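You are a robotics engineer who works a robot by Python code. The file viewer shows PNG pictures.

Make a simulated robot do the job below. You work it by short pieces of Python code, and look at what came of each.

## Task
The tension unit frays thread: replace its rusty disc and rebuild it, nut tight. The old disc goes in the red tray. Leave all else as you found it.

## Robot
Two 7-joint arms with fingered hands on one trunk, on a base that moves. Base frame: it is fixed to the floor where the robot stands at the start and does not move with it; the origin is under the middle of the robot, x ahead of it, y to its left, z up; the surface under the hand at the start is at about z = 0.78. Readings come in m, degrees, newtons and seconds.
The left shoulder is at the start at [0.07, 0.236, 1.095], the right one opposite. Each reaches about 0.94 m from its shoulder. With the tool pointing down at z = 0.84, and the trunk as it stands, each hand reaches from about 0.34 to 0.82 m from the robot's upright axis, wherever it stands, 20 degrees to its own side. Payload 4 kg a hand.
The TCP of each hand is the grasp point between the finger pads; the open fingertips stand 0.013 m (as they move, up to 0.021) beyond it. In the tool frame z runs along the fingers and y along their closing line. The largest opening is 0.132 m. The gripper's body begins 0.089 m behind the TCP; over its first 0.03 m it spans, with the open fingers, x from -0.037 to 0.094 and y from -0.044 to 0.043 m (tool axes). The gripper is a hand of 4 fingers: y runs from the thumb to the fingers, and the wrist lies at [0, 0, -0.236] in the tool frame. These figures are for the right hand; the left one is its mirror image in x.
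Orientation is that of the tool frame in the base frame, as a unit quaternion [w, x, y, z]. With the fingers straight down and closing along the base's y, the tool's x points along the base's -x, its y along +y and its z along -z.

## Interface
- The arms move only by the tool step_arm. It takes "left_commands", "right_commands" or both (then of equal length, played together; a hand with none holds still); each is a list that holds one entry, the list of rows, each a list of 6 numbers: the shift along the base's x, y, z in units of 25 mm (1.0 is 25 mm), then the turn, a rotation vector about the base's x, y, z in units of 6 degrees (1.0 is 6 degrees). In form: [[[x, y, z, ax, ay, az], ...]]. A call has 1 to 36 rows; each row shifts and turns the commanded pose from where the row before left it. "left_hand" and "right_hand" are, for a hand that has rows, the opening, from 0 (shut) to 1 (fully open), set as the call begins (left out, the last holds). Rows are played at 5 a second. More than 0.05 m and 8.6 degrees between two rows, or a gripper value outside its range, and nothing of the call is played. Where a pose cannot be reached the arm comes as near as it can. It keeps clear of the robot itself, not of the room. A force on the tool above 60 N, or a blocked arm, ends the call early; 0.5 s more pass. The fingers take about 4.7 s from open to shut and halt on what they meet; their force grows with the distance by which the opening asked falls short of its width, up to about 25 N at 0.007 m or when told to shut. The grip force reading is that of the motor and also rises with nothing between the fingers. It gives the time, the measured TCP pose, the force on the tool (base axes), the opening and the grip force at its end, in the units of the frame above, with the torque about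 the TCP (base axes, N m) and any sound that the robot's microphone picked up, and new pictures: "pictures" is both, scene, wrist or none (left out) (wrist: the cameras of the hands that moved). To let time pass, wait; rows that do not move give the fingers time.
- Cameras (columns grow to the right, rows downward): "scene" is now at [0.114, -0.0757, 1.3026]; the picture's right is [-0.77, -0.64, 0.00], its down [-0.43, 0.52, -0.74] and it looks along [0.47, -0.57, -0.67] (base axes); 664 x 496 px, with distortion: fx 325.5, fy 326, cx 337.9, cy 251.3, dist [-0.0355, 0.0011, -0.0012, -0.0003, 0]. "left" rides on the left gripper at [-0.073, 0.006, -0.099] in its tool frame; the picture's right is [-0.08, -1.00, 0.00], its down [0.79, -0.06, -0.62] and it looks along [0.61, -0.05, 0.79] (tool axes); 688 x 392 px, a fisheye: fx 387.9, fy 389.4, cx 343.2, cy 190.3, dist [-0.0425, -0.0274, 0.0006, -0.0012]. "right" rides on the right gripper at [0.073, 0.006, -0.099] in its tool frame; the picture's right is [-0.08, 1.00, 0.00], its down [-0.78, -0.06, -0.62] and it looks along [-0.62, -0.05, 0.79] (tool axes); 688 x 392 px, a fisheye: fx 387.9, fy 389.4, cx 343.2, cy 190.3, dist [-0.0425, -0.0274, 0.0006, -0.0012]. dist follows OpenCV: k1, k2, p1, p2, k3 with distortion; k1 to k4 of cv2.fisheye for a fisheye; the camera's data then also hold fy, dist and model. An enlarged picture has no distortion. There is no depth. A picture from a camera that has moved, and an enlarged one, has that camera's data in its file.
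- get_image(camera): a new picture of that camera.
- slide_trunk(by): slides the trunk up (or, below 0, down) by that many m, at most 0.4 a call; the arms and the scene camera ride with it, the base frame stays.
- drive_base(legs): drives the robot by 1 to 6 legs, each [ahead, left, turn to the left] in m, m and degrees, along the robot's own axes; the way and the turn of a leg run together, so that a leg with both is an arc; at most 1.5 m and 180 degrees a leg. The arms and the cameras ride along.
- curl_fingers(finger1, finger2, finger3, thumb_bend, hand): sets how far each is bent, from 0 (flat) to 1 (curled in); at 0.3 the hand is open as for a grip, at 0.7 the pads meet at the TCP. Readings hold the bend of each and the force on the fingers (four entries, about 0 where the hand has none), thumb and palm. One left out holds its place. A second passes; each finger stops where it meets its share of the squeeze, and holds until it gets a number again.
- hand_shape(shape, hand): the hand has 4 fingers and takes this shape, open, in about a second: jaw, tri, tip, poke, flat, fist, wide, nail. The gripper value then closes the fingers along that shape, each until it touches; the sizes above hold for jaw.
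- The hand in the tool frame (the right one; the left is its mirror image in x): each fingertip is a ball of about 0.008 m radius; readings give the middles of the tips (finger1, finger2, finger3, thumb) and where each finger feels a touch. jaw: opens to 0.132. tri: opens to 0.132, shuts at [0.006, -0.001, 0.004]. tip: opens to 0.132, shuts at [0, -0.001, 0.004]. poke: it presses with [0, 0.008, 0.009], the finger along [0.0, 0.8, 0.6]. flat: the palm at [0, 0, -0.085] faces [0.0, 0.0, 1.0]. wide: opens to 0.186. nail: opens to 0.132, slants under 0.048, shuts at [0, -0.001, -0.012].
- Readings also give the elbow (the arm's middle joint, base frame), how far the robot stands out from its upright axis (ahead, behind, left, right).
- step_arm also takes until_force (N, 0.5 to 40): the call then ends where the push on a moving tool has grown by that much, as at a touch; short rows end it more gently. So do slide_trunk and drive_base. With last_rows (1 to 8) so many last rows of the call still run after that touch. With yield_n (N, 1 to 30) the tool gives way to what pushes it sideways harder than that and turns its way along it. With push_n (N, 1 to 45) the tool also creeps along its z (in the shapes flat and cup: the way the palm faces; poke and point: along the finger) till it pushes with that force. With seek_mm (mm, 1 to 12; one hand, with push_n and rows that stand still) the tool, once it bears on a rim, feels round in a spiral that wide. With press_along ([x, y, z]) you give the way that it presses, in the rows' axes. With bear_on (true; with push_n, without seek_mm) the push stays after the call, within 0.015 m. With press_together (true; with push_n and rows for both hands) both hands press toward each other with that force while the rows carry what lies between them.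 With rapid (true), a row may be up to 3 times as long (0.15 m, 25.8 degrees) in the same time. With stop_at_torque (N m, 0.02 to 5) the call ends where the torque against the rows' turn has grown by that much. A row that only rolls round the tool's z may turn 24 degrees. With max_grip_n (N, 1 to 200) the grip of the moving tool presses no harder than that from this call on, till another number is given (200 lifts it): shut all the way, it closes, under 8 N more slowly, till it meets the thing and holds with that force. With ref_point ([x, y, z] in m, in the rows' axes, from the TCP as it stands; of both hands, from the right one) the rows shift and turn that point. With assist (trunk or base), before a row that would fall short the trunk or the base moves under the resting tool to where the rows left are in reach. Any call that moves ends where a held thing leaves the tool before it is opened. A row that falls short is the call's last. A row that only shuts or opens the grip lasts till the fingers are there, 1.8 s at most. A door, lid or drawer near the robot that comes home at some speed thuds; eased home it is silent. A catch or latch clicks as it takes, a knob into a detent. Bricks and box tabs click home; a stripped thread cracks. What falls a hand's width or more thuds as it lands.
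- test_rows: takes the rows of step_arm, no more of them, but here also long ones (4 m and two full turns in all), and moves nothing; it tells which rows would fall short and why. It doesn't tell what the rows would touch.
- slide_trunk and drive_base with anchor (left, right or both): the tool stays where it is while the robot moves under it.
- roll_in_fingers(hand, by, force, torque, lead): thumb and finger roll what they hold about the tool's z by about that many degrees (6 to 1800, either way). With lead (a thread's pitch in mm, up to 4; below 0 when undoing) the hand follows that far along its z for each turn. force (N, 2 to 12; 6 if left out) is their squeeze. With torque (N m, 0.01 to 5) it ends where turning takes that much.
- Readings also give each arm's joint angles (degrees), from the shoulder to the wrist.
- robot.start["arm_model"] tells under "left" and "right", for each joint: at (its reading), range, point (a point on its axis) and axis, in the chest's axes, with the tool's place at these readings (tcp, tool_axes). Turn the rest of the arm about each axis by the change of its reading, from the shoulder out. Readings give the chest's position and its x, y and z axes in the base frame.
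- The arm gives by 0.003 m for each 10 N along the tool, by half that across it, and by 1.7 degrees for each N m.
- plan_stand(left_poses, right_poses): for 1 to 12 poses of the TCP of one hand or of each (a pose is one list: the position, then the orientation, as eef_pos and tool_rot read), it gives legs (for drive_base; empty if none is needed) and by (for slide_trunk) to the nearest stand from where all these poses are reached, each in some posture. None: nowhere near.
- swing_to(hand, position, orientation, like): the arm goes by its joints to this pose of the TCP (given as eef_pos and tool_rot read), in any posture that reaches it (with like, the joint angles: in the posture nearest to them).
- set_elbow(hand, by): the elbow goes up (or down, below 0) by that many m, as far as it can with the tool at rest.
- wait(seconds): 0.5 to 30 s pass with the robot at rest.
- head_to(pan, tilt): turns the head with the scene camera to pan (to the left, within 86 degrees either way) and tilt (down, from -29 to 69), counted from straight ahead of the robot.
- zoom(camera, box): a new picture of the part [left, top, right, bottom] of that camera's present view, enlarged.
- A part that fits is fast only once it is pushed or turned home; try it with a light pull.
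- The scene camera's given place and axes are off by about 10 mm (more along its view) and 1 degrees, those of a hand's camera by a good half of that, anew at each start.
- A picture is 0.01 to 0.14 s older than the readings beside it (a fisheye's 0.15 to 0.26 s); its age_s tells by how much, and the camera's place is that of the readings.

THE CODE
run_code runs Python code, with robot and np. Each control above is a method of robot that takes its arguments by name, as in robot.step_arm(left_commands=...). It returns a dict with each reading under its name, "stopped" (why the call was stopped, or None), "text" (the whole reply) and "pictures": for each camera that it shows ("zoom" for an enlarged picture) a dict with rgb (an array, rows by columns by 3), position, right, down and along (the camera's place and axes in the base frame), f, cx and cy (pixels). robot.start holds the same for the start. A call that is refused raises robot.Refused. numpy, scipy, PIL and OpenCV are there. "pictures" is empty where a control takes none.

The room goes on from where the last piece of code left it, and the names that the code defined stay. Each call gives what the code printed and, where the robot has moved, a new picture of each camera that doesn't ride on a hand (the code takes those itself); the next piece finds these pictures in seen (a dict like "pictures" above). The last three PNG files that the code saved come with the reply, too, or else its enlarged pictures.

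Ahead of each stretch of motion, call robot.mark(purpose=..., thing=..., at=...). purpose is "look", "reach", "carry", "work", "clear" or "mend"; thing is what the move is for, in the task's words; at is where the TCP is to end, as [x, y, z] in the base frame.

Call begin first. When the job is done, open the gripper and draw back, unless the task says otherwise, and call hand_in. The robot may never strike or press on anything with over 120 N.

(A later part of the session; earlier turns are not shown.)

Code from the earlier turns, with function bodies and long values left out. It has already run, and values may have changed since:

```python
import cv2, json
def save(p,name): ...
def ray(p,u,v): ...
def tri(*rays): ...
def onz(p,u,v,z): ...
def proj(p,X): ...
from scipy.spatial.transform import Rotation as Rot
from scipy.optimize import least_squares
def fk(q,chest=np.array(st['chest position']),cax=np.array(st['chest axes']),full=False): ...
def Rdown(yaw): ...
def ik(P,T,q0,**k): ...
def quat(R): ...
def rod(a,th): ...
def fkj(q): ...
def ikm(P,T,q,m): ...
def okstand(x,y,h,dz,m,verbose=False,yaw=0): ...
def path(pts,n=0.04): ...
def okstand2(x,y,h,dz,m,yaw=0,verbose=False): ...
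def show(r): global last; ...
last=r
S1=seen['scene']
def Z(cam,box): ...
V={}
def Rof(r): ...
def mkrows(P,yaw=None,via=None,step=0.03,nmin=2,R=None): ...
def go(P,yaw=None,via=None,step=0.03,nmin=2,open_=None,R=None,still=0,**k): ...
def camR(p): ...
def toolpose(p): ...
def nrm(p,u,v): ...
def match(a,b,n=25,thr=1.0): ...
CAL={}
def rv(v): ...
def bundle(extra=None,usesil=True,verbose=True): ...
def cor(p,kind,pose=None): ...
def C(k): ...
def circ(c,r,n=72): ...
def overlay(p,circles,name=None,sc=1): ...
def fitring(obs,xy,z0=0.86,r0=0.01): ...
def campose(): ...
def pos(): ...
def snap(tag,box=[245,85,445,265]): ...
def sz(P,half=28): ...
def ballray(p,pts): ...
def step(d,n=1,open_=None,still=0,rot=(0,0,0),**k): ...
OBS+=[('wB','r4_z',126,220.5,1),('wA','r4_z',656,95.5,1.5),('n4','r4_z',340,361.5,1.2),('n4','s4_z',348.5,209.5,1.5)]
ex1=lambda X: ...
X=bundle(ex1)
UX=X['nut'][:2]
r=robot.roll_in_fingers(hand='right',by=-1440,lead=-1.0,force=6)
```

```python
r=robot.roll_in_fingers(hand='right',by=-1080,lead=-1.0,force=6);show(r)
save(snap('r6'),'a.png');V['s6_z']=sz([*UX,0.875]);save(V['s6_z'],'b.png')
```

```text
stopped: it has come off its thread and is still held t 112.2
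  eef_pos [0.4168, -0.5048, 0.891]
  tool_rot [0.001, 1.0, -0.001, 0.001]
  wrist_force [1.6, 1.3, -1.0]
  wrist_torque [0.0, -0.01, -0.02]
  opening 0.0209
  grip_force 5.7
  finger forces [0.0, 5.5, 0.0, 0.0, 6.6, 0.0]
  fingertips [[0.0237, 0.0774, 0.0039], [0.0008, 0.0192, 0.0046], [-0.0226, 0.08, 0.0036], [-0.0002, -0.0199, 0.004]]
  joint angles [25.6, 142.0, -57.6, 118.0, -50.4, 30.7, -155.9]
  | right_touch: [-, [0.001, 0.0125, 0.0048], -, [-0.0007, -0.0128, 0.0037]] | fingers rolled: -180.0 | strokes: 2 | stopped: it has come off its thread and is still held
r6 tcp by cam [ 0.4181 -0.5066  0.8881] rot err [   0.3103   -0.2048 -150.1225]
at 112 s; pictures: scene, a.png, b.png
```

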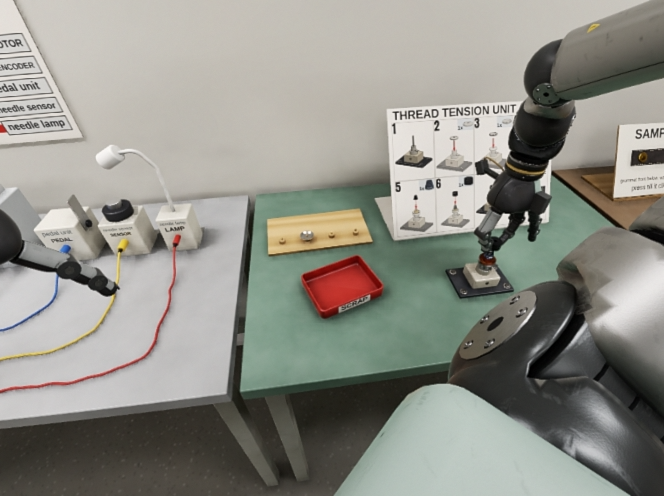

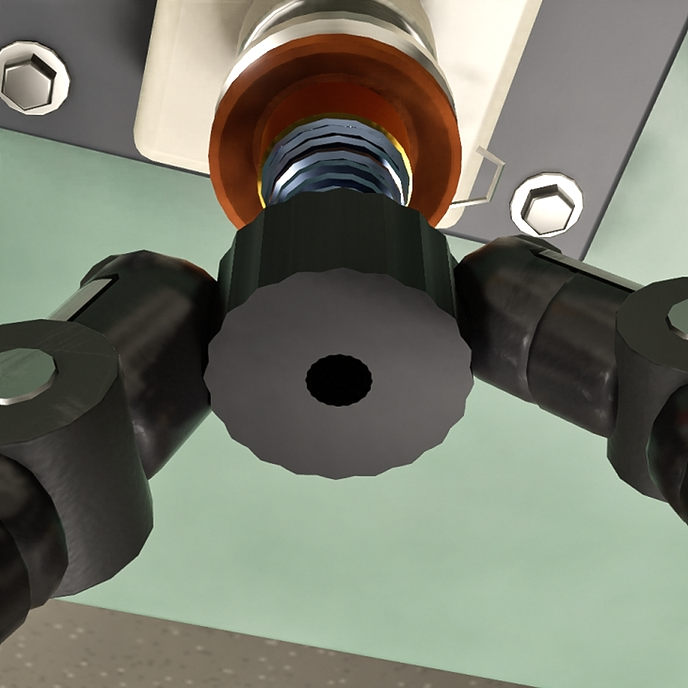

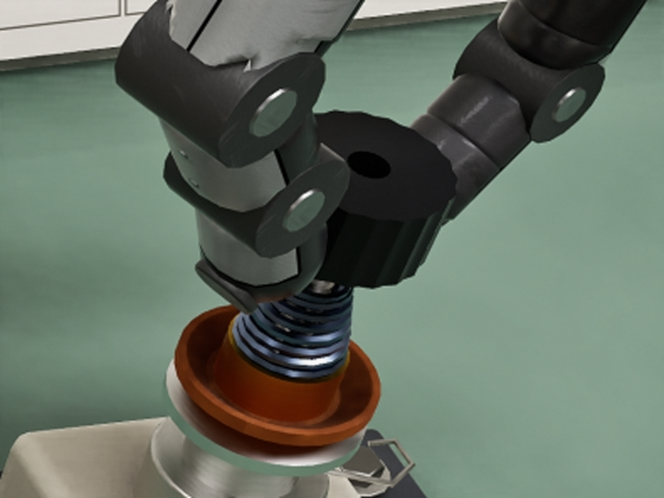

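```python
save(V['r2_board'],'a.png')
V['s6_board']=Z('scene',[270,205,370,270]);save(V['s6_board'],'b.png')
p=C('s0_board')
for n,a in [('p1',(126,322)),('p2',(261,271)),('p3',(389,227)),('p4',(507,182))]: print(n,onz(p,*a,0.806))
p=cor(S1,'s','s1')
for a in [(302,277),(357,257),(383,287),(323,314)]: print('tray',onz(p,*a,0.80))
print('card',onz(p,393,242,0.78))
```

```text
p1 [ 0.724  -0.1758  0.806 ]
p2 [ 0.707 -0.233  0.806]
p3 [ 0.6871 -0.2892  0.806 ]
p4 [ 0.6704 -0.3462  0.806 ]
tray [ 0.594 -0.17   0.8  ]
tray [ 0.5921 -0.3035  0.8   ]
tray [ 0.4891 -0.3053  0.8   ]
tray [ 0.4859 -0.1674  0.8   ]
card [ 0.6148 -0.4197  0.78  ]
at 112 s; pictures: a.png, b.png
```

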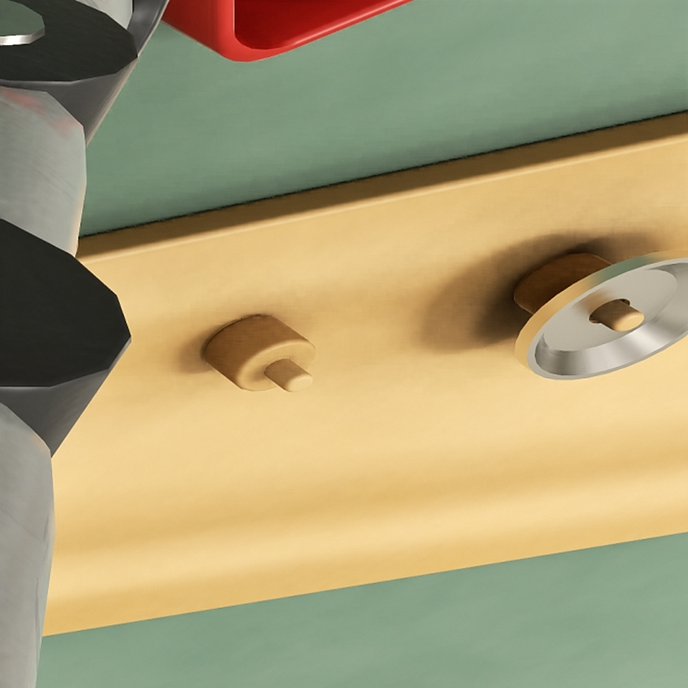

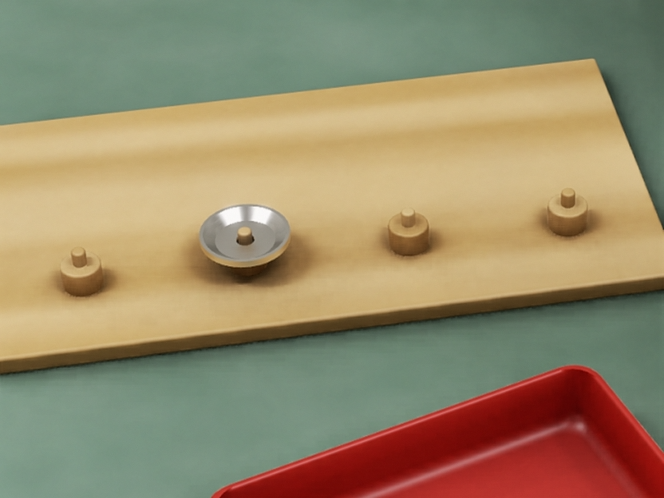

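```python
OBS+=[('p1','s0_board',126,322,1),('p2','s0_board',261,271,1),('p3','s0_board',389,227,1),('p4','s0_board',507,182,1),
('p1','s6_board',78.5,252,1),('p2','s6_board',244,231,1),('p3','s6_board',407.5,214,1),('p4','s6_board',568.5,192.5,1),
('p3','r2_board',299,383.5,1.5),('p2','r2_board',629,322.5,1.5)]
X=bundle(ex1);UX=X['nut'][:2]
def yawof(r=None):
    M=Rof(r or last)@np.diag([-1.,1,-1]);return np.degrees(np.arctan2(M[1,0],M[0,0]))
def curve(a,ctrl,P,n,dyaw=0,tilt=np.zeros(3),ease=0.2):
    c0=[np.array(a,float)]+[np.array(v,float) for v in ctrl]+[np.array(P,float)]
    def bez(t):
        c=list(c0)
        while len(c)>1:c=[(1-t)*u+t*v for u,v in zip(c[:-1],c[1:])]
        return c[0]
    ts=np.linspace(0,1,200);B=np.array([bez(t) for t in ts]);s=np.r_[0,np.cumsum(np.linalg.norm(np.diff(B,axis=0),axis=1))]
    m=(np.arange(n)+.5)/n;w=np.minimum(1,np.minimum(m,1-m)/ease+0.1);u=np.r_[0,np.cumsum(w)/w.sum()]
    pts=np.array([bez(np.interp(k*s[-1],s,ts)) for k in u]);rows=[]
    for i in range(n): rows.append([float(x) for x in np.r_[(pts[i+1]-pts[i])/0.025,(np.array([0,0,dyaw])*(u[i+1]-u[i])+(tilt if i==0 else 0))/6]])
    return rows
def travel_rows(P,lift,dyaw,ctrl,n,liftstep=0.006):
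    a=pos();k=int(np.ceil(lift/liftstep)) if lift>0 else 0
    return [[0,0,lift/k/0.025,0,0,0]]*k+curve(a+[0,0,lift],ctrl,P,n,dyaw) if k else curve(a,ctrl,P,n,dyaw)
T=np.r_[X['p1'][:2],X['p1'][2]+0.04]
assert abs(X['p1'][2]-0.806)<0.012
a=pos();rows=travel_rows(T,0.018,-160,[a+[0.01,0.01,0.04],T+[-0.03,-0.03,0.04]],25)
t=robot.test_rows(right_commands=[rows]);print(t['text'],len(rows),np.abs(np.array(rows)).max(0))
if t['text'].startswith('every row'):
    robot.mark(purpose='carry',thing='nut',at=[float(T[0]),float(T[1]),0.81])
    r=robot.step_arm(right_commands=[rows]);show(r);YAW=20
    save(snap('r7',[245,30,465,250]),'a.png');V['s7_z']=sz(T-[0,0,0.022]);save(V['s7_z'],'b.png')
    V['s7_unit']=sz([*UX,0.86]);save(V['s7_unit'],'c.png')
```

```text
cost 41.256522230526556 112
hand [ 0.343  -0.2722 -0.3603] [ 0.1637  3.1957 -9.1873] sd [0.1245 0.1292 0.1442] [0.3833 0.3601 0.481 ]
scene [-0.0772 -1.3236 -0.2053] [-4.9054  2.0377 -0.0772] radii [0.0082 0.0097]
n4 [ 0.4172 -0.5055  0.8853] [0.2805 0.2413 0.5927]
nut [ 0.4172 -0.5055  0.8836] [0.2576 0.2169 0.5467]
p1 [ 0.726  -0.1753  0.8048] [8.5033 2.6122 6.8795]
p2 [ 0.7113 -0.2333  0.8023] [2.211  1.5421 1.5258]
p3 [ 0.693  -0.2907  0.8017] [2.0347 1.2933 1.5122]
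p4 [ 0.6701 -0.3454  0.8067] [7.9338 4.3114 7.1071]
wA [ 0.3745 -0.5415  0.7866] [0.2918 0.2837 0.8365]
wB [ 0.4067 -0.4505  0.7866] [0.3173 0.3123 0.8354]
wC [ 0.4275 -0.5603  0.7866] [0.3254 0.3053 0.8413]
wD [ 0.4598 -0.4693  0.7866] [0.3559 0.325  0.8441]
every row is in reach
right fingertips at the last pose, as now bent (base frame): [[0.677, -0.109, 0.843], [0.719, -0.156, 0.841], [0.72, -0.091, 0.843], [0.732, -0.193, 0.842]] 28 [0.5969 0.645  0.24   0.     0.     1.2698]
stopped: None t 118.2
  eef_pos [0.7272, -0.1749, 0.8459]
  tool_rot [-0.004, -0.174, 0.985, 0.002]
  wrist_force [0.8, -0.1, 1.1]
  wrist_torque [-0.01, -0.01, -0.01]
  opening 0.0209
  grip_force 25.1
  finger forces [0.0, 23.1, 0.0, 0.0, 23.1, 0.1]
  fingertips [[0.0225, 0.0783, 0.003], [0.0004, 0.0174, 0.005], [-0.0231, 0.0779, 0.0027], [-0.0006, -0.0188, 0.0024]]
  joint angles [-55.2, 142.3, 32.1, 73.7, -63.6, 35.5, 32.2]
  | right_touch: [-, [0.0002, 0.0128, 0.0051], -, [0.0002, -0.0129, 0.0035]] | right joints allow a turn about the tool's z of: [150.0, -210.0]
r7 tcp by cam [ 0.7272 -0.1745  0.8445] rot err [-0.0079  0.4842 -0.1461]
at 118 s; pictures: scene, a.png, b.png, c.png
```

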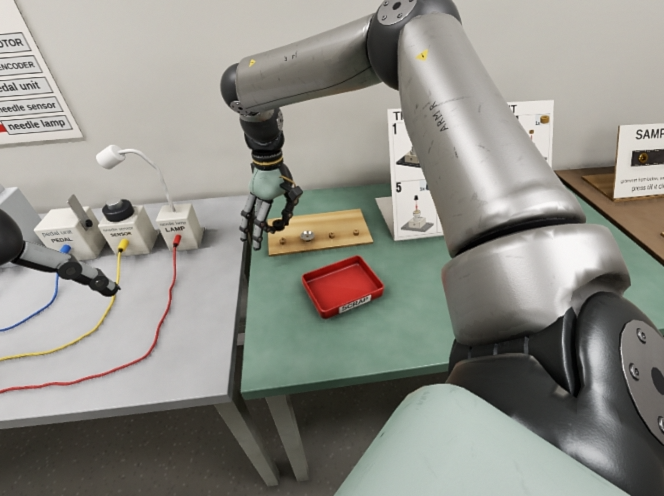

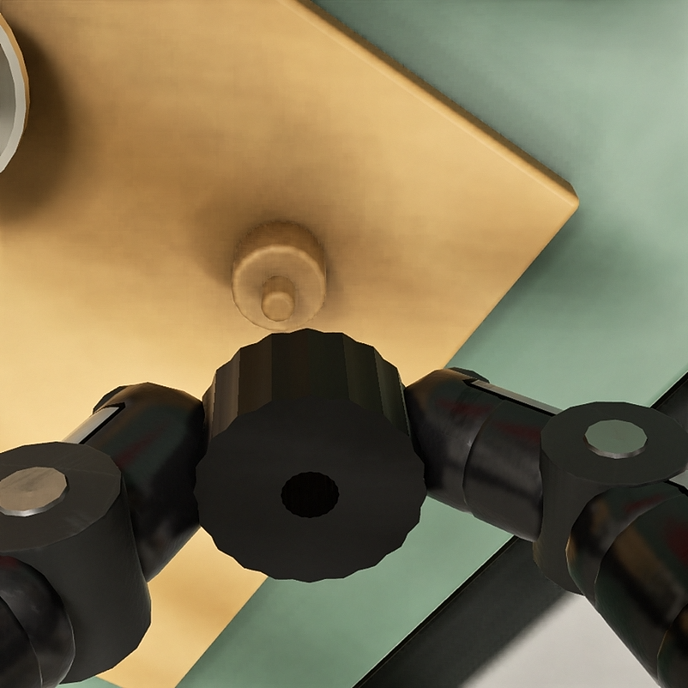

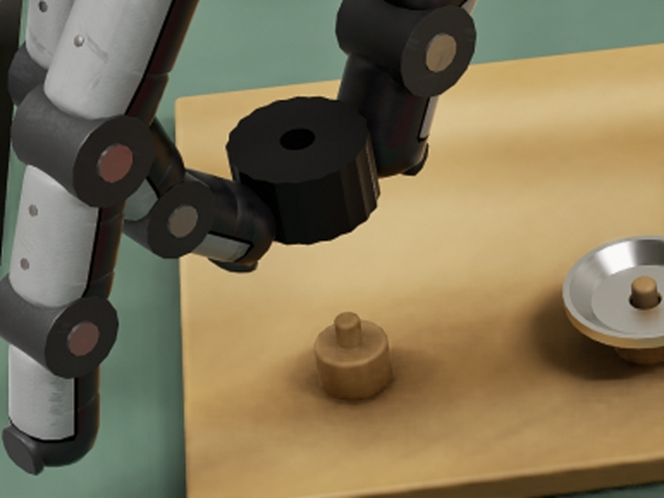

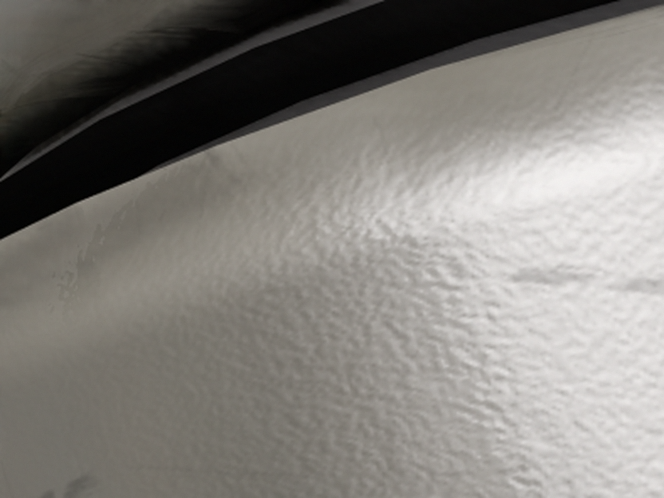

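```python
V['r7_peg']=Z('right',[300,85,368,153]);save(V['r7_peg'],'a.png')
V['r7_p2']=Z('right',[165,10,275,120]);save(V['r7_p2'],'b.png')
def ellc(pts):
    return np.array(cv2.fitEllipse(np.float32(pts))[0])
def circfit(p,pts,r,c0):
    # horizontal circle of known radius from outline points
    def f(x): return [np.linalg.norm(onz(p,u,v,x[2])[:2]-x[:2])-r for u,v in pts]
    s=least_squares(f,c0,x_scale=1e-3);return s.x,np.abs(s.fun).max()*1000
OBS+=[('p1','r7_z',278.5,305.5,1.5),('p1','s7_z',347,320,1.5),('p2','s7_z',644,284,1.5),('n7','r7_z',310,494.5,1),('n7','s7_z',296.5,139.5,1)]
def ex2(X):
    return ex1(X)+[(X[k][2]-X['p1'][2])/2e-4 for k in ('p3','p4')]+[(X['p2'][2]-X['p1'][2])/1e-3]
X=bundle(ex2);print({k:v*1000 for k,v in CAL['pn'].items() if k[1:]=='7'})
print('peg - nut',X['p1']-X['n7'])
P,R=toolpose(V['r7_z']);print('nut in tool',R.T@(X['n7']-P-CAL['pn']['r7'][3:]))
print('ring r3',fitring([(C('r3_z'),[(209,372),(474,384),(337,478),(353,266)])],X['nut'][:2]),X['nut'])
print(circfit(C('r3_z'),[(209,372),(474,384),(337,478),(353,266)],0.0137,X['nut']))
print(circfit(C('r7_z'),[(193,496),(427,484),(314,582),(303,398)],0.0137,X['n7']))
```

```text
cost 43.065376861296166 122
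hand [ 0.2983 -0.3283 -0.3063] [ 0.3513  3.0874 -8.9616] sd [0.1143 0.0858 0.078 ] [0.2765 0.3426 0.4549]
scene [-0.0681 -1.1118 -0.117 ] [-5.8873  1.5374  3.7329] radii [0.0082 0.0098]
n4 [ 0.4172 -0.5056  0.8854] [0.2763 0.2349 0.5825]
n7 [ 0.7267 -0.174   0.8508] [0.9141 0.4442 1.13  ]
nut [ 0.4172 -0.5056  0.8837] [0.2535 0.2119 0.5316]
p1 [ 0.7281 -0.1785  0.803 ] [0.6999 0.4473 0.9999]
p2 [ 0.7097 -0.2354  0.8035] [0.879  0.4695 1.0179]
p3 [ 0.6914 -0.2923  0.8029] [0.843  0.4753 0.9899]
p4 [ 0.6739 -0.3497  0.803 ] [1.009  0.5961 1.0196]
wA [ 0.3746 -0.5414  0.7872] [0.2752 0.2674 0.6791]
wB [ 0.4068 -0.4508  0.7872] [0.2458 0.2551 0.6765]
wC [ 0.4274 -0.5602  0.7872] [0.3    0.2859 0.6848]
wD [ 0.4596 -0.4696  0.7872] [0.2856 0.2522 0.6852]
{'r7': array([ 0.1023, -0.0296,  0.0545,  0.0177,  0.0761,  0.0298]), 's7': array([-0.1871,  0.2056, -0.2674, -0.0166, -0.0398, -0.0195])}
peg - nut [ 0.0014 -0.0045 -0.0479]
nut in tool [ 0.0004  0.0006 -0.0063]
ring r3 (array([0.8839, 0.0137]), np.float64(0.17022830201343306)) [ 0.4172 -0.5056  0.8837]
(array([ 0.4174, -0.5055,  0.8837]), np.float64(0.013475520347746434))
(array([ 0.7284, -0.1736,  0.8488]), np.float64(0.1564346568404939))
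at 118 s; pictures: a.png, b.png
```

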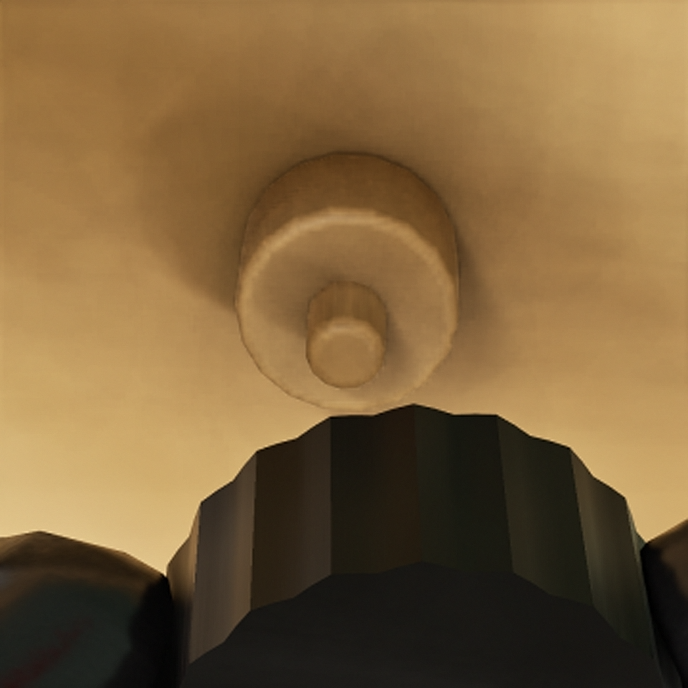

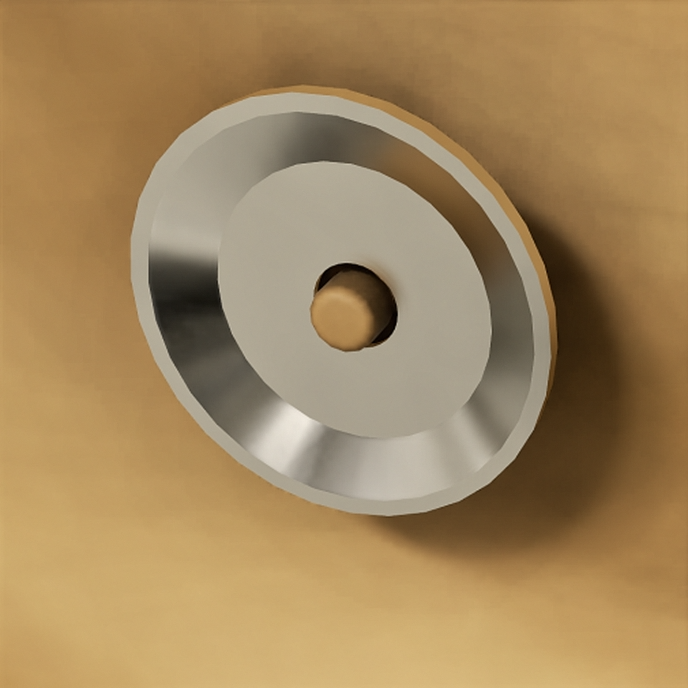

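```python
def axisfit(obs,c0,prior=None,tiltsd=None):
    # obs: (picture, depth below the top, radius, points, sigma m); fits top centre and tilt
    def f(x):
        n=np.array([x[3],x[4],1.]);n/=np.linalg.norm(n);res=[]
        for p,h,r,pts,sg in obs:
            c=x[:3]-h*n
            for u,v in pts:
                o,d=ray(p,u,v);q=o+d*((c-o)@n)/(d@n)
                res+= [(np.linalg.norm(q-c)-r)/sg] if r>0 else list((q-c)[:2]/sg)
        if tiltsd: res+=list(x[3:5]/np.radians(tiltsd))
        return res
    s=least_squares(f,np.r_[c0,0,0],x_scale=[1e-3]*3+[.03]*2);n=np.array([s.x[3],s.x[4],1.]);n/=np.linalg.norm(n)
    print('top',s.x[:3],'tilt deg',np.degrees(s.x[3:]),'rms',np.sqrt(np.mean(s.fun**2)).round(2),'sd',(np.sqrt(np.diag(np.linalg.inv(s.jac.T@s.jac)))*[1e3,1e3,1e3,57,57]).round(2))
    return s.x[:3],n
top3=[(209,372),(215,402),(230,429),(258,453),(294,470),(337,478),(378,474),(417,461),(446,439),(466,412),(474,384),(353,266),(316,268),(390,273)]
bot3=[(353,193),(320,195),(284,206),(389,199),(420,214)]
print(fitring([(C('r3_z'),top3)],UX),fitring([(C('r3_z'),bot3+[(226,260),(462,268)])],UX))
NR=0.01365;NH=0.0146
axisfit([(C('r3_z'),0,NR,top3,1e-4),(C('r3_z'),NH,NR,bot3,1e-4),(C('r3_z'),0,0,[(341.5,377.5)],1e-4)],X['nut'])
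top7=[(193,496),(199,524),(216,549),(245,570),(279,580),(314,582),(349,576),(380,559),(407,538),(422,512),(427,484),(303,398),(271,402),(336,400)]
bot7=[(307,328),(272,333),(342,333),(241,348),(373,346)]
c,n=axisfit([(C('r7_z'),0,NR,top7,1e-4),(C('r7_z'),NH,NR,bot7,1e-4),(C('r7_z'),0,0,[(310,494.5)],1e-4)],X['n7']);print('bottom',c-NH*n)
c,n=axisfit([(C('r7_z'),0,NR,top7,1e-4),(C('r7_z'),NH,NR,bot7,1e-4),(C('r7_z'),0,0,[(310,494.5)],1e-4),(C('s7_z'),0,0,[(296.5,139.5)],3e-4)],X['n7']);print('bottom',c-NH*n)
p=C('r7_p2');rim=[(131,250),(137,195),(166,146),(215,108),(290,93),(365,105),(438,145),(500,210),(543,300),(550,365),(534,431),(502,475),(455,504),(390,516),(312,502),(238,461),(177,394),(142,321)]
dc,dn=axisfit([(p,0,0.0165,rim,1e-4)],X['p2'],tiltsd=0.3)
print('p2 pin',tri(ray(p,340,321),ray(C('s7_z'),644,284)))
p=C('r7_peg');print('ped top',fitring([(p,[(236,308),(459,308),(348,208),(345,410)])],X['p1'][:2],0.8),'ped bot',fitring([(p,[(350,152),(244,232),(458,240)])],X['p1'][:2],0.8),'pin',fitring([(p,[(306,350),(385,350),(345,388),(346,316)])],X['p1'][:2],0.8))
```

```text
(array([0.8839, 0.0137]), np.float64(0.19717101214573007)) (array([0.8698, 0.0139]), np.float64(0.18628074059145494))
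top [ 0.4172 -0.5054  0.884 ] tilt deg [-0.5009 -0.7208] rms 0.67 sd [0.1  0.08 0.16 0.38 0.44]
top [ 0.7268 -0.174   0.8509] tilt deg [0.9814 3.4759] rms 1.24 sd [0.11 0.06 0.16 0.26 0.48]
bottom [ 0.7266 -0.1749  0.8363]
top [ 0.7268 -0.174   0.8509] tilt deg [0.9597 3.475 ] rms 1.19 sd [0.1  0.06 0.15 0.25 0.48]
bottom [ 0.7266 -0.1749  0.8363]
top [ 0.7111 -0.2355  0.8012] tilt deg [ 0.5024 -0.4839] rms 1.14 sd [0.1  0.08 0.26 0.25 0.25]
p2 pin (array([ 0.7109, -0.2357,  0.8023]), [0.00022747765917772875, 0.00022747765917774507])
ped top (array([0.7973, 0.0073]), np.float64(0.13192290142661958)) ped bot (array([0.7887, 0.0074]), np.float64(0.07906563582257223)) pin (array([0.8031, 0.0025]), np.float64(0.09205223657306064))
at 118 s; pictures: none, as the robot has not moved
```

```python
OBS+=[('p2','r7_p2',340,321,2),('p1','r7_peg',345.5,352,2)]
import io,contextlib
with contextlib.redirect_stdout(io.StringIO()): X=bundle(ex2)
PEG={k:X[k] for k in ('p1','p2','p3','p4')};print(PEG);UX=X['nut'][:2]
def glide(d,n=6,rot=(0,0,0),open_=None,still=0,latfirst=True,**k):
    u=np.linspace(0,1,n+1);s=3*u**2-2*u**3;v=np.clip(u/0.7,0,1);l=3*v**2-2*v**3 if latfirst else s
    rows=[[float(x) for x in np.r_[np.array(d[:2])*(l[i+1]-l[i])/0.025,d[2]*(s[i+1]-s[i])/0.025,np.array(rot)*(l[i+1]-l[i])/6]] for i in range(n)]+[[0]*6]*still
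    if open_ is not None:k['right_hand']=open_/0.132
    r=robot.step_arm(right_commands=[rows],**k);show(r);return r
nb=c-NH*n;P=toolpose(V['r7_z'])[0]
glide(PEG['p1']+[0,0,0.004]-nb,rot=(4,-1,0),ref_point=[float(x) for x in nb-P],max_grip_n=25)
save(snap('r8'),'a.png');V['s8_z']=sz(PEG['p1']+[0,-0.01,0.005]);save(V['s8_z'],'b.png')
u=proj(cor(V['r8_full'],'r'),PEG['p2']);V['r8_p2']=Z('right',[u[0]-60,u[1]-60,u[0]+60,u[1]+60]);save(V['r8_p2'],'c.png')
```

```text
{'p1': array([ 0.7285, -0.1785,  0.8023]), 'p2': array([ 0.7107, -0.2354,  0.8026]), 'p3': array([ 0.6921, -0.2924,  0.8023]), 'p4': array([ 0.6746, -0.3499,  0.8023])}
stopped: None t 119.7
  eef_pos [0.7281, -0.1805, 0.8161]
  tool_rot [0.01, -0.173, 0.984, 0.035]
  wrist_force [-0.7, -1.1, -0.8]
  wrist_torque [0.04, 0.01, 0.01]
  opening 0.0209
  grip_force 24.7
  finger forces [0.0, 23.1, 0.0, 0.0, 23.0, 0.0]
  fingertips [[0.0225, 0.0783, 0.003], [0.0004, 0.0174, 0.005], [-0.0231, 0.0779, 0.0027], [-0.0006, -0.0188, 0.0024]]
  joint angles [-57.3, 137.7, 33.1, 75.6, -58.6, 32.9, 32.9]
  | right_touch: [-, [0.0002, 0.0132, 0.0052], -, [-0.0003, -0.0128, 0.0026]] | right joints allow a turn about the tool's z of: [140.0, -220.0]
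r8 tcp by cam [ 0.7283 -0.179   0.816 ] rot err [ 4.0694 -0.4065 -0.1501]
at 120 s; pictures: scene, a.png, b.png, c.png
```

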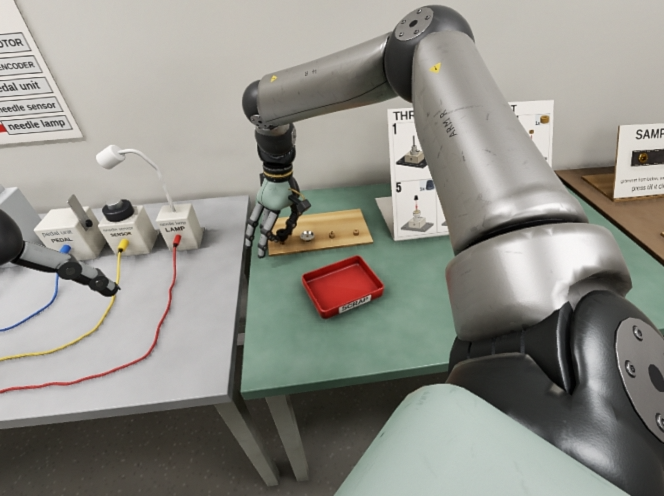

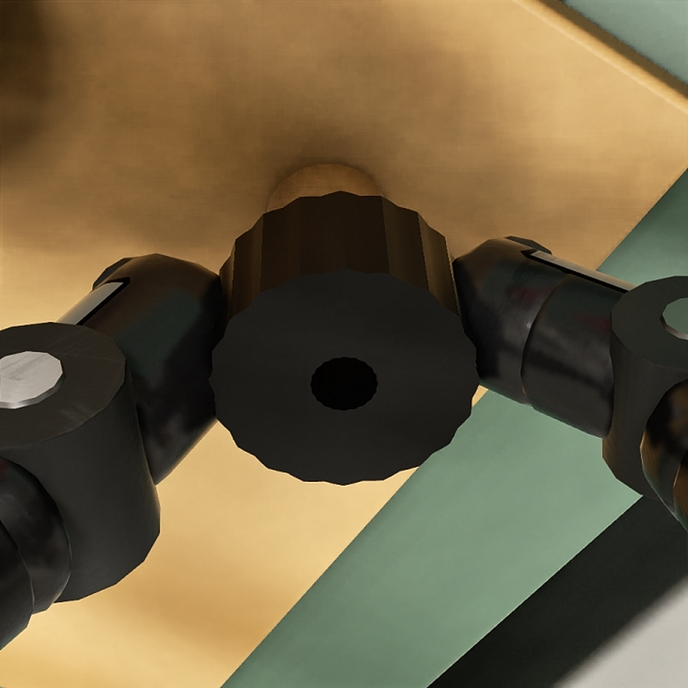

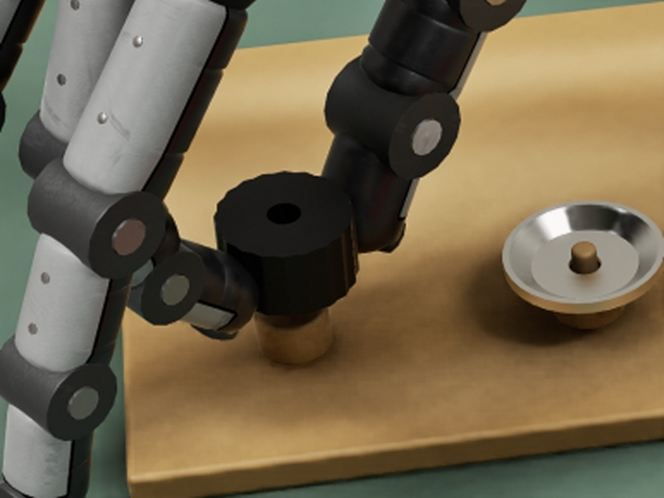

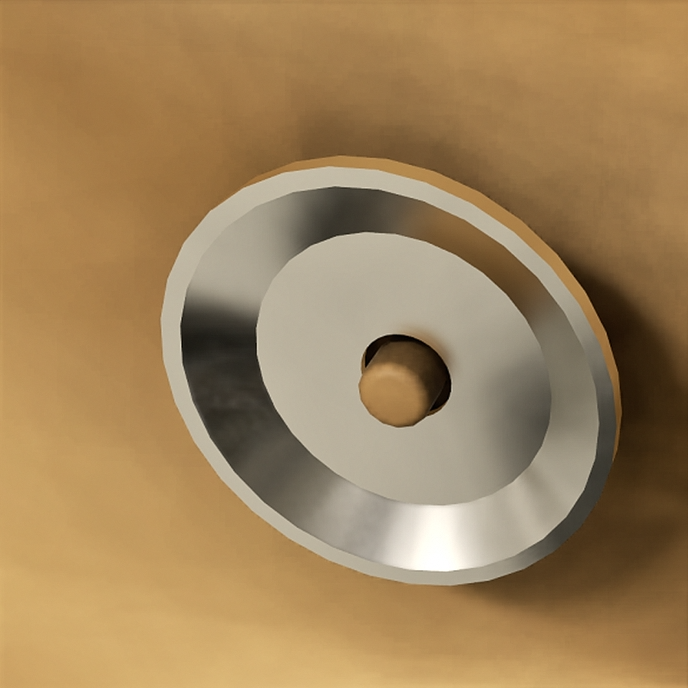

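```python
p=C('r8_z')
top8=[(209,383),(218,417),(237,447),(270,470),(309,481),(349,485),(390,479),(425,460),(455,435),(474,404),(480,372),(336,269),(299,275),(374,273)]
bot8=[(342,191),(303,196),(381,197),(267,212),(417,212)]
c8,n8=axisfit([(p,0,NR,top8,1e-4),(p,NH,NR,bot8,1e-4),(p,0,0,[(344.5,383.5)],1e-4)],X['n7']-[0,0,.03]);nb8=c8-NH*n8;print('bottom',nb8)
rim8=[(161,320),(168,270),(205,215),(250,182),(330,166),(412,177),(492,216),(560,280),(606,372),(614,445),(595,508),(560,546),(520,571),(445,585),(362,575),(280,537),(210,466),(173,395)]
d8,_=axisfit([(C('r8_p2'),0,0.0165,rim8,1e-4)],X['p2'],tiltsd=0.3);print('disc shift vs r7',(d8-dc)*1000)
def cxy(p,pts,z,r,c0):
    s=least_squares(lambda x:[np.linalg.norm(onz(p,u,v,z)[:2]-x)-r for u,v in pts],c0,x_scale=1e-3);return s.x,np.abs(s.fun).max()*1e3
print('ped r8',cxy(p,[(268,202),(283,177),(324,163),(365,173),(383,194)],0.788,0.0074,PEG['p1'][:2]),'ped r7',cxy(C('r7_peg'),[(350,152),(244,232),(458,240)],0.788,0.0074,PEG['p1'][:2]))
s=C('s8_z');print('scene: nut',onz(s,284,213,c8[2]),'ped',cxy(s,[(260,340),(297,364),(335,337)],0.788,0.0074,PEG['p1'][:2]),'p2',onz(s,583,248.5,0.8026))
```

```text
top [ 0.7278 -0.1789  0.8222] tilt deg [-0.3036 -1.6506] rms 1.18 sd [0.11 0.06 0.16 0.26 0.49]
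bottom [ 0.7278 -0.1785  0.8076]
top [ 0.7115 -0.2355  0.8018] tilt deg [-0.2213 -0.1933] rms 0.97 sd [0.1  0.06 0.21 0.24 0.25]
disc shift vs r7 [ 0.4212 -0.0126  0.5805]
ped r8 (array([ 0.7289, -0.1786]), np.float64(0.15246772236151857)) ped r7 (array([ 0.7284, -0.1785]), np.float64(0.061535363184359905))
scene: nut [ 0.7264 -0.1793  0.8222] ped (array([ 0.7284, -0.1784]), np.float64(0.22541997252363122)) p2 [ 0.7109 -0.2352  0.8026]
at 120 s; pictures: none, as the robot has not moved
```

```python
def lower(dxy,dz,rate=0.0015,uf=3,**k):
    n=int(np.ceil(abs(dz)/rate));rows=[[0,0,dz/n/0.025,0,0,0] for i in range(n)]
    rows[0][0]=float(dxy[0]/0.025);rows[0][1]=float(dxy[1]/0.025)
    rows=[[float(x) for x in r] for r in rows]
    if uf:k['until_force']=uf
    r=robot.step_arm(right_commands=[rows],**k);show(r);return r
lower([0.001,0.0],-0.0112)
save(snap('r9'),'a.png');V['s9_z']=sz(PEG['p1']+[0,-0.01,0.005]);save(V['s9_z'],'b.png')
```

```text
stopped: stopped in row 8 (right hand): the force on the tool changed by as much as was asked; the commanded pose now lies on the row's line, as far along as the tool got t 121.8
  eef_pos [0.7288, -0.177, 0.8075]
  tool_rot [0.01, -0.173, 0.984, 0.034]
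  wrist_force [-0.3, -0.3, 2.3]
  wrist_torque [-0.04, 0.02, 0.04]
  opening 0.021
  grip_force 24.9
  finger forces [0.0, 23.2, 0.0, 0.0, 23.2, 0.1]
  fingertips [[0.0225, 0.0783, 0.003], [0.0004, 0.0174, 0.005], [-0.0231, 0.0779, 0.0027], [-0.0006, -0.0188, 0.0024]]
  joint angles [-58.4, 137.9, 33.2, 75.4, -57.7, 32.4, 33.3]
  | right_touch: [-, [-0.0003, 0.0128, 0.0044], -, [-0.001, -0.0127, 0.0037]] | right joints allow a turn about the tool's z of: [140.0, -220.0] | stopped in row 8 (right hand): the force on the tool changed by as much as was asked; the commanded pose now lies on the row's line, as far along as the tool got
r9 tcp by cam [ 0.7288 -0.1776  0.8063] rot err [ 3.9141 -0.3141 -0.1299]
at 122 s; pictures: scene, a.png, b.png
```

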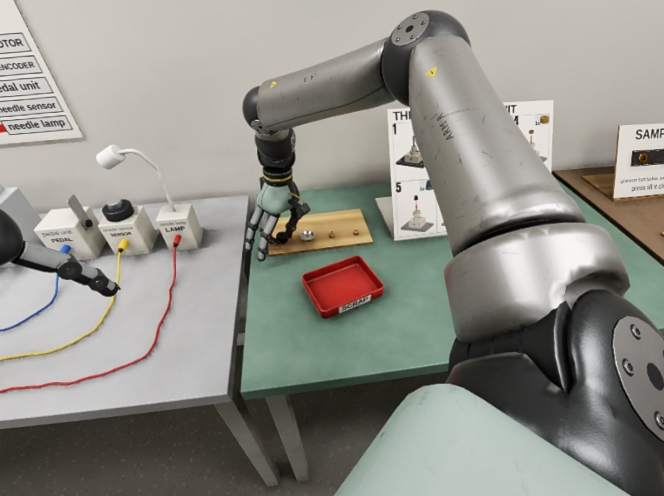

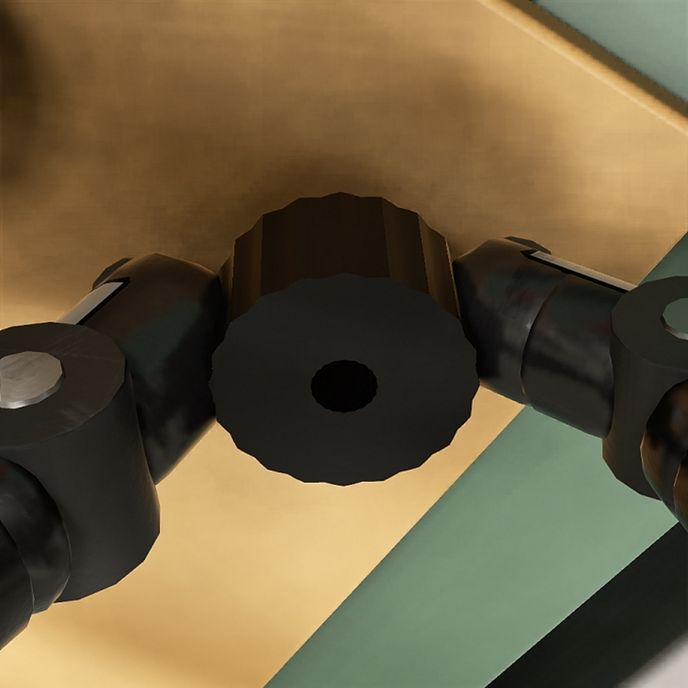

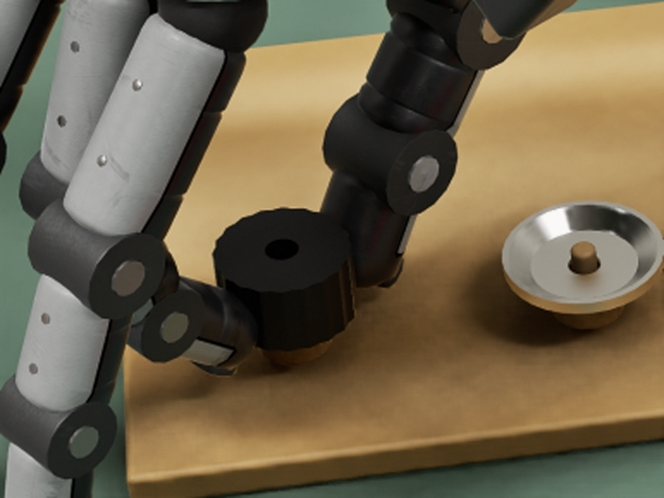

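```python
NUT_TCP=toolpose(V['r9_z'])[0]
def wrap(a): return (a+180)%360-180
def travel(P,yaw,lift,ctrl,n=14,liftstep=0.008,open_=None,tail=(),**k):
    global YAW
    a,R=campose();P=np.array(P,float);kk=int(np.ceil(lift/liftstep)) if lift>0 else 0
    rows=[[0,0,lift/kk/0.025,0,0,0] for i in range(kk)]
    rvv=Rot.from_matrix(Rdown(yaw)@R.T).as_rotvec(degrees=True)
    cr=curve(a+[0,0,lift],ctrl,P,n,6.0)
    for q in cr: f=q[5];q[3:]=[float(x) for x in rvv*f/6]
    rows+=cr+list(tail)
    t=robot.test_rows(right_commands=[rows])['text'].split('\n')[0]
    if not t.startswith('every row'): raise RuntimeError(t)
    if open_ is not None:k['right_hand']=open_/0.132
    r=robot.step_arm(right_commands=[rows],**k);show(r);YAW=yaw;return r
def L(v): return [float(x) for x in v]
robot.mark(purpose='clear',thing='nut',at=L(NUT_TCP+[0,0,0.025]))
step([0,0,0],open_=0.038,still=1)
save(sz(PEG['p1']+[0,-0.01,0.005]),'c.png')
assert last['right_opening']>0.033
robot.mark(purpose='reach',thing='spring',at=L([*UX,0.866]))
travel([*UX,0.903],-30,0.024,[NUT_TCP+[-0.01,-0.01,0.09],[*(UX+0.03),0.935]],n=15,liftstep=0.012)
save(snap('r10',[265,45,425,205]),'a.png');V['s10_z']=sz([*UX,0.865],24);save(V['s10_z'],'b.png')
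```

```text
stopped: None t 123.7
  eef_pos [0.7284, -0.1765, 0.8071]
  tool_rot [0.01, -0.173, 0.984, 0.035]
  wrist_force [0.5, -0.1, 0.4]
  wrist_torque [-0.01, -0.01, 0.01]
  opening 0.0392
  grip_force 0.0
  finger forces [0.1, 0.0, 0.0, 0.0, 0.0, 0.1]
  fingertips [[0.0234, 0.1016, -0.0118], [-0.0004, 0.0263, 0.0052], [-0.0233, 0.0979, -0.0082], [-0.0006, -0.0285, 0.0028]]
  joint angles [-58.4, 137.8, 33.3, 75.6, -57.7, 32.3, 33.4]
  | right_mean force: [0.08, -0.42, 0.59] | right joints allow a turn about the tool's z of: [140.0, -220.0]
stopped: None t 127.6
  eef_pos [0.4143, -0.5065, 0.9055]
  tool_rot [0.003, 0.259, 0.966, 0.0]
  wrist_force [0.3, 0.3, -0.4]
  wrist_torque [0.0, 0.02, 0.02]
  opening 0.0392
  grip_force 0.0
  finger forces [0.0, 0.0, 0.0, 0.1, 0.0, 0.0]
  fingertips [[0.0227, 0.1034, -0.0134], [-0.0004, 0.0263, 0.0052], [-0.0224, 0.1011, -0.0112], [-0.0006, -0.0285, 0.0028]]
  joint angles [37.0, 137.0, -54.4, 116.4, -66.8, 28.6, 49.3]
  | right joints allow a turn about the tool's z of: [120.0, -220.0]
r10 tcp by cam [ 0.4141 -0.5071  0.9047] rot err [-0.0746 -0.0906 -0.1457]
at 128 s; pictures: scene, c.png, a.png, b.png
```

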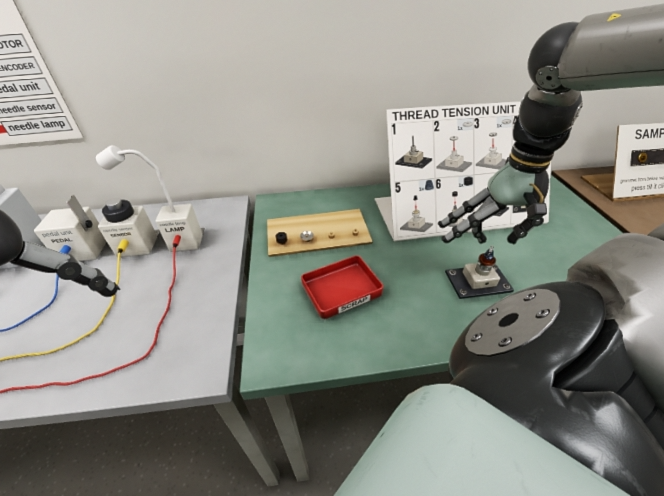

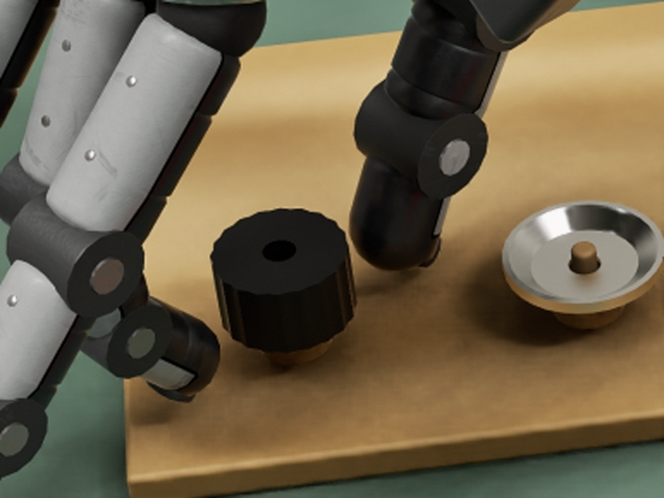

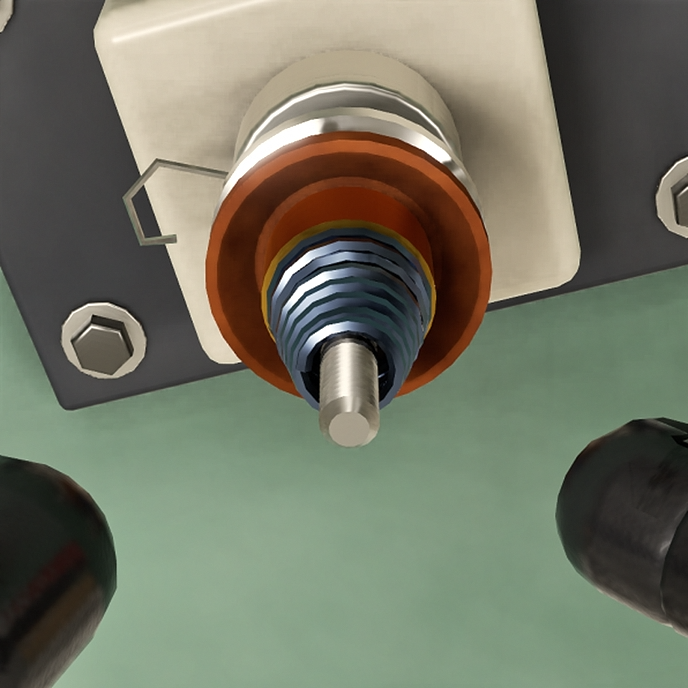

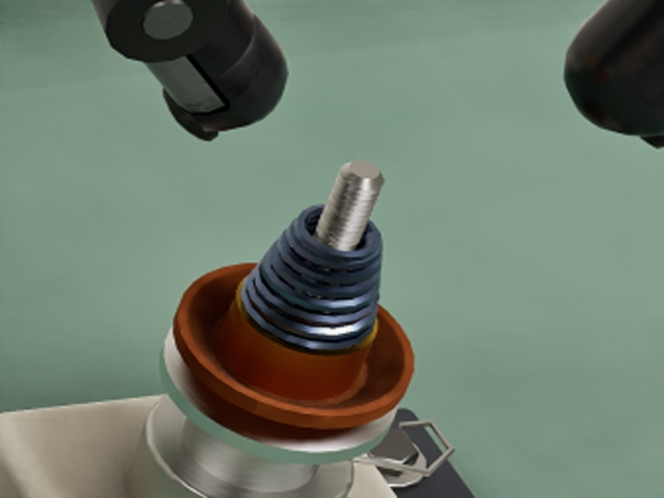

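```python
V['r10_w']=Z('right',[245,15,485,195]);save(V['r10_w'],'a.png')
OBS+=[('stud','r10_z',349,429,1.2),('stud','s10_z',364.5,169.5,1.2),('wC','r10_z',104,340,1.2),('p2','r8_p2',393,397,2),('p2','s8_z',583,248.5,1.5)]
def ex3(X): return ex2(X)+list((X['stud']-X['nut'])[:2]/1.5e-4)
X=bundle(ex3);UX=X['stud'][:2];print(CAL['pn']['r10']*1e3)
p=C('r10_z');s=C('s10_z')
print('disc rim top',fitring([(p,[(208,275),(345,143),(492,272),(290,393),(410,391)]),(s,[(174,318),(275,410),(414,358),(240,264)])],UX))
print('disc rim bot',fitring([(p,[(345,132),(270,152),(420,150)]),(s,[(275,425)])],UX))
print('spacer top',fitring([(p,[(261,297),(346,220),(436,297)]),(s,[(236,290),(300,353),(378,322)])],UX))
print('spring top',fitring([(p,[(292,375),(404,375),(310,405),(388,403)]),(s,[(297,222),(383,240),(335,261)])],UX))
print('spring bot',fitring([(p,[(267,297),(346,228),(431,297)]),(s,[(242,295),(305,348)])],UX))
print('stud',fitring([(p,[(319,418),(380,418),(349,447)]),(s,[(341,168),(384,178)])],UX,0.88,0.003))
print('hook',tri(ray(p,157,161),ray(s,420,481)),tri(ray(p,126,200),ray(s,451,449)))
print('low disc rim',fitring([(p,[(345,107),(290,119),(405,121)]),(s,[(270,462),(159,362)])],UX),fitring([(p,[(345,118)]),(s,[(270,447),(162,350)])],UX))
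```

```text
cost 57.790228697982755 135
hand [ 0.3168 -0.3915 -0.2511] [ 0.678   3.0973 -8.8981] sd [0.1052 0.0691 0.0632] [0.2341 0.3245 0.4486]
scene [-0.0423 -1.1549 -0.1487] [-5.4641  2.1912  2.812 ] radii [0.0082 0.0098]
n4 [ 0.4169 -0.5058  0.8852] [0.2653 0.2243 0.5733]
n7 [ 0.7275 -0.1736  0.85  ] [0.6967 0.3453 0.8948]
nut [ 0.4169 -0.5057  0.8837] [0.2415 0.2022 0.5144]
p1 [ 0.729  -0.1783  0.8018] [0.5133 0.3261 0.7726]
p2 [ 0.7111 -0.2353  0.8021] [0.4418 0.2913 0.7335]
p3 [ 0.6924 -0.2925  0.8018] [0.6472 0.3543 0.7695]
p4 [ 0.6749 -0.35    0.8019] [0.8654 0.5428 0.7979]
stud [ 0.4168 -0.5059  0.8803] [0.2721 0.2346 0.6582]
wA [ 0.3742 -0.5415  0.787 ] [0.2563 0.2532 0.6293]
wB [ 0.4066 -0.451   0.787 ] [0.2254 0.2428 0.6267]
wC [ 0.427  -0.5604  0.7871] [0.2762 0.2691 0.6351]
wD [ 0.4594 -0.4698  0.787 ] [0.2699 0.2337 0.6349]
[ 0.7778 -1.5523  1.0408  0.8038  0.6595  0.1218]
disc rim top (array([0.8468, 0.0165]), np.float64(0.6066061061487799))
disc rim bot (array([0.8434, 0.016 ]), np.float64(0.2556824016541337))
spacer top (array([0.8527, 0.0098]), np.float64(0.1923893666365955))
spring top (array([0.8608, 0.0087]), np.float64(5.624806798701553))
spring bot (array([0.8532, 0.0091]), np.float64(0.14809736956386543))
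stud (array([0.8789, 0.003 ]), np.float64(0.12225763328309108))
hook (array([ 0.3992, -0.5227,  0.8244]), [0.0002094612553036209, 0.00020946125530373432]) (array([ 0.3997, -0.5277,  0.8285]), [2.8956480497087636e-05, 2.895648049709163e-05])
low disc rim (array([0.8364, 0.0162]), np.float64(0.33174069004704776)) (array([0.8394, 0.0164]), np.float64(0.3864336456027573))
at 128 s; pictures: a.png
```

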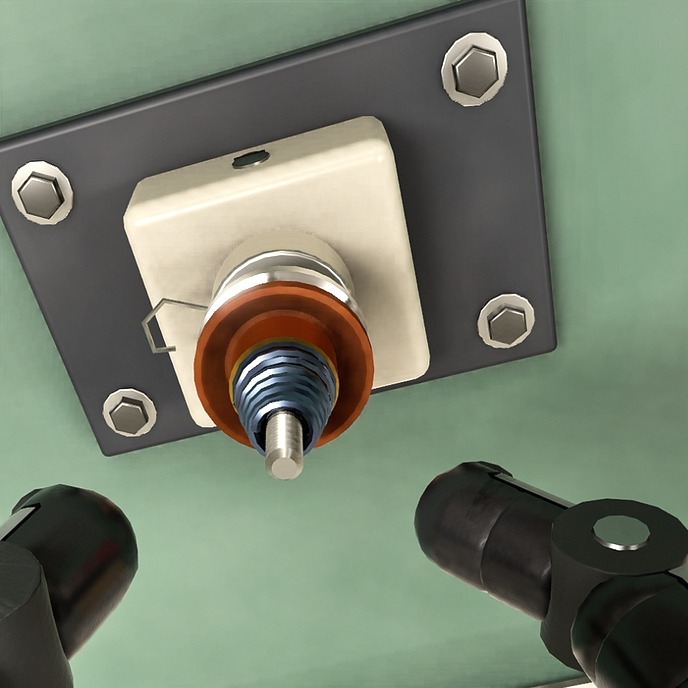

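```python
OBS+=[('wA','r10_w',42.5,192.5,1),('wB','r10_w',474.5,69.5,1),('wC','r10_w',130,412.5,1),('wD','r10_w',506,321,1)]
with contextlib.redirect_stdout(io.StringIO()): X=bundle(ex3)
UX=X['stud'][:2];PEG={k:X[k] for k in ('p1','p2','p3','p4')}
def tcp_of(tag):
    p=V[tag+'_full'];P,R=toolpose(p);n=CAL['pn'].get(tag,np.zeros(6));dR=rv(n[:3])
    return p['position']+n[3:]+dR@(P-p['position']),dR@R
def locate(tag,obs=(),rings=()):
    # pose correction of one stand from known points and rings
    def f(x):
        CAL['pn'][tag]=x;res=[]
        for v,Pw,u,w in obs:
            p=C(v);o,d=ray(p,u,w);res+=list(np.cross(Pw-o,d)/1.5e-4)
        for v,c,r,pts in rings:
            p=C(v);res+=[(np.linalg.norm(onz(p,u,w,c[2])[:2]-c[:2])-r)/2e-4 for u,w in pts]
        return np.r_[res,x[:3]/0.0015,x[3:]/0.0008]
    s=least_squares(f,np.zeros(6),x_scale=1e-3,diff_step=None);CAL['pn'][tag]=s.x;print(tag,'corr',s.x*1e3,'max res',np.abs(s.fun).max().round(2),'tcp',tcp_of(tag)[0])
    return tcp_of(tag)[0]
P=tcp_of('r10')[0];print(P,UX)
robot.mark(purpose='reach',thing='spring',at=L([*UX,0.867]))
glide(np.r_[UX,0.867]-P,n=7,open_=0.028)
save(snap('r11'),'a.png');V['s11_z']=sz([*UX,0.862],24);save(V['s11_z'],'b.png')
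```

```text
[ 0.4151 -0.5062  0.9051] [ 0.4168 -0.5059]
stopped: None t 129.3
  eef_pos [0.4178, -0.507, 0.867]
  tool_rot [0.003, 0.259, 0.966, 0.0]
  wrist_force [-0.7, 0.2, 1.1]
  wrist_torque [-0.04, -0.01, 0.0]
  opening 0.0277
  grip_force 0.0
  finger forces [0.0, 0.0, 0.0, 0.0, 0.1, 0.1]
  fingertips [[0.0227, 0.1034, -0.0134], [-0.0003, 0.0222, 0.0058], [-0.0231, 0.1005, -0.0094], [0.0, -0.024, 0.002]]
  joint angles [37.9, 133.7, -59.0, 116.9, -63.6, 23.8, 50.6]
  | right joints allow a turn about the tool's z of: [120.0, -230.0]
r11 tcp by cam [ 0.4162 -0.5063  0.8664] rot err [-0.1107 -0.0057 -0.1213]
at 129 s; pictures: scene, a.png, b.png
```

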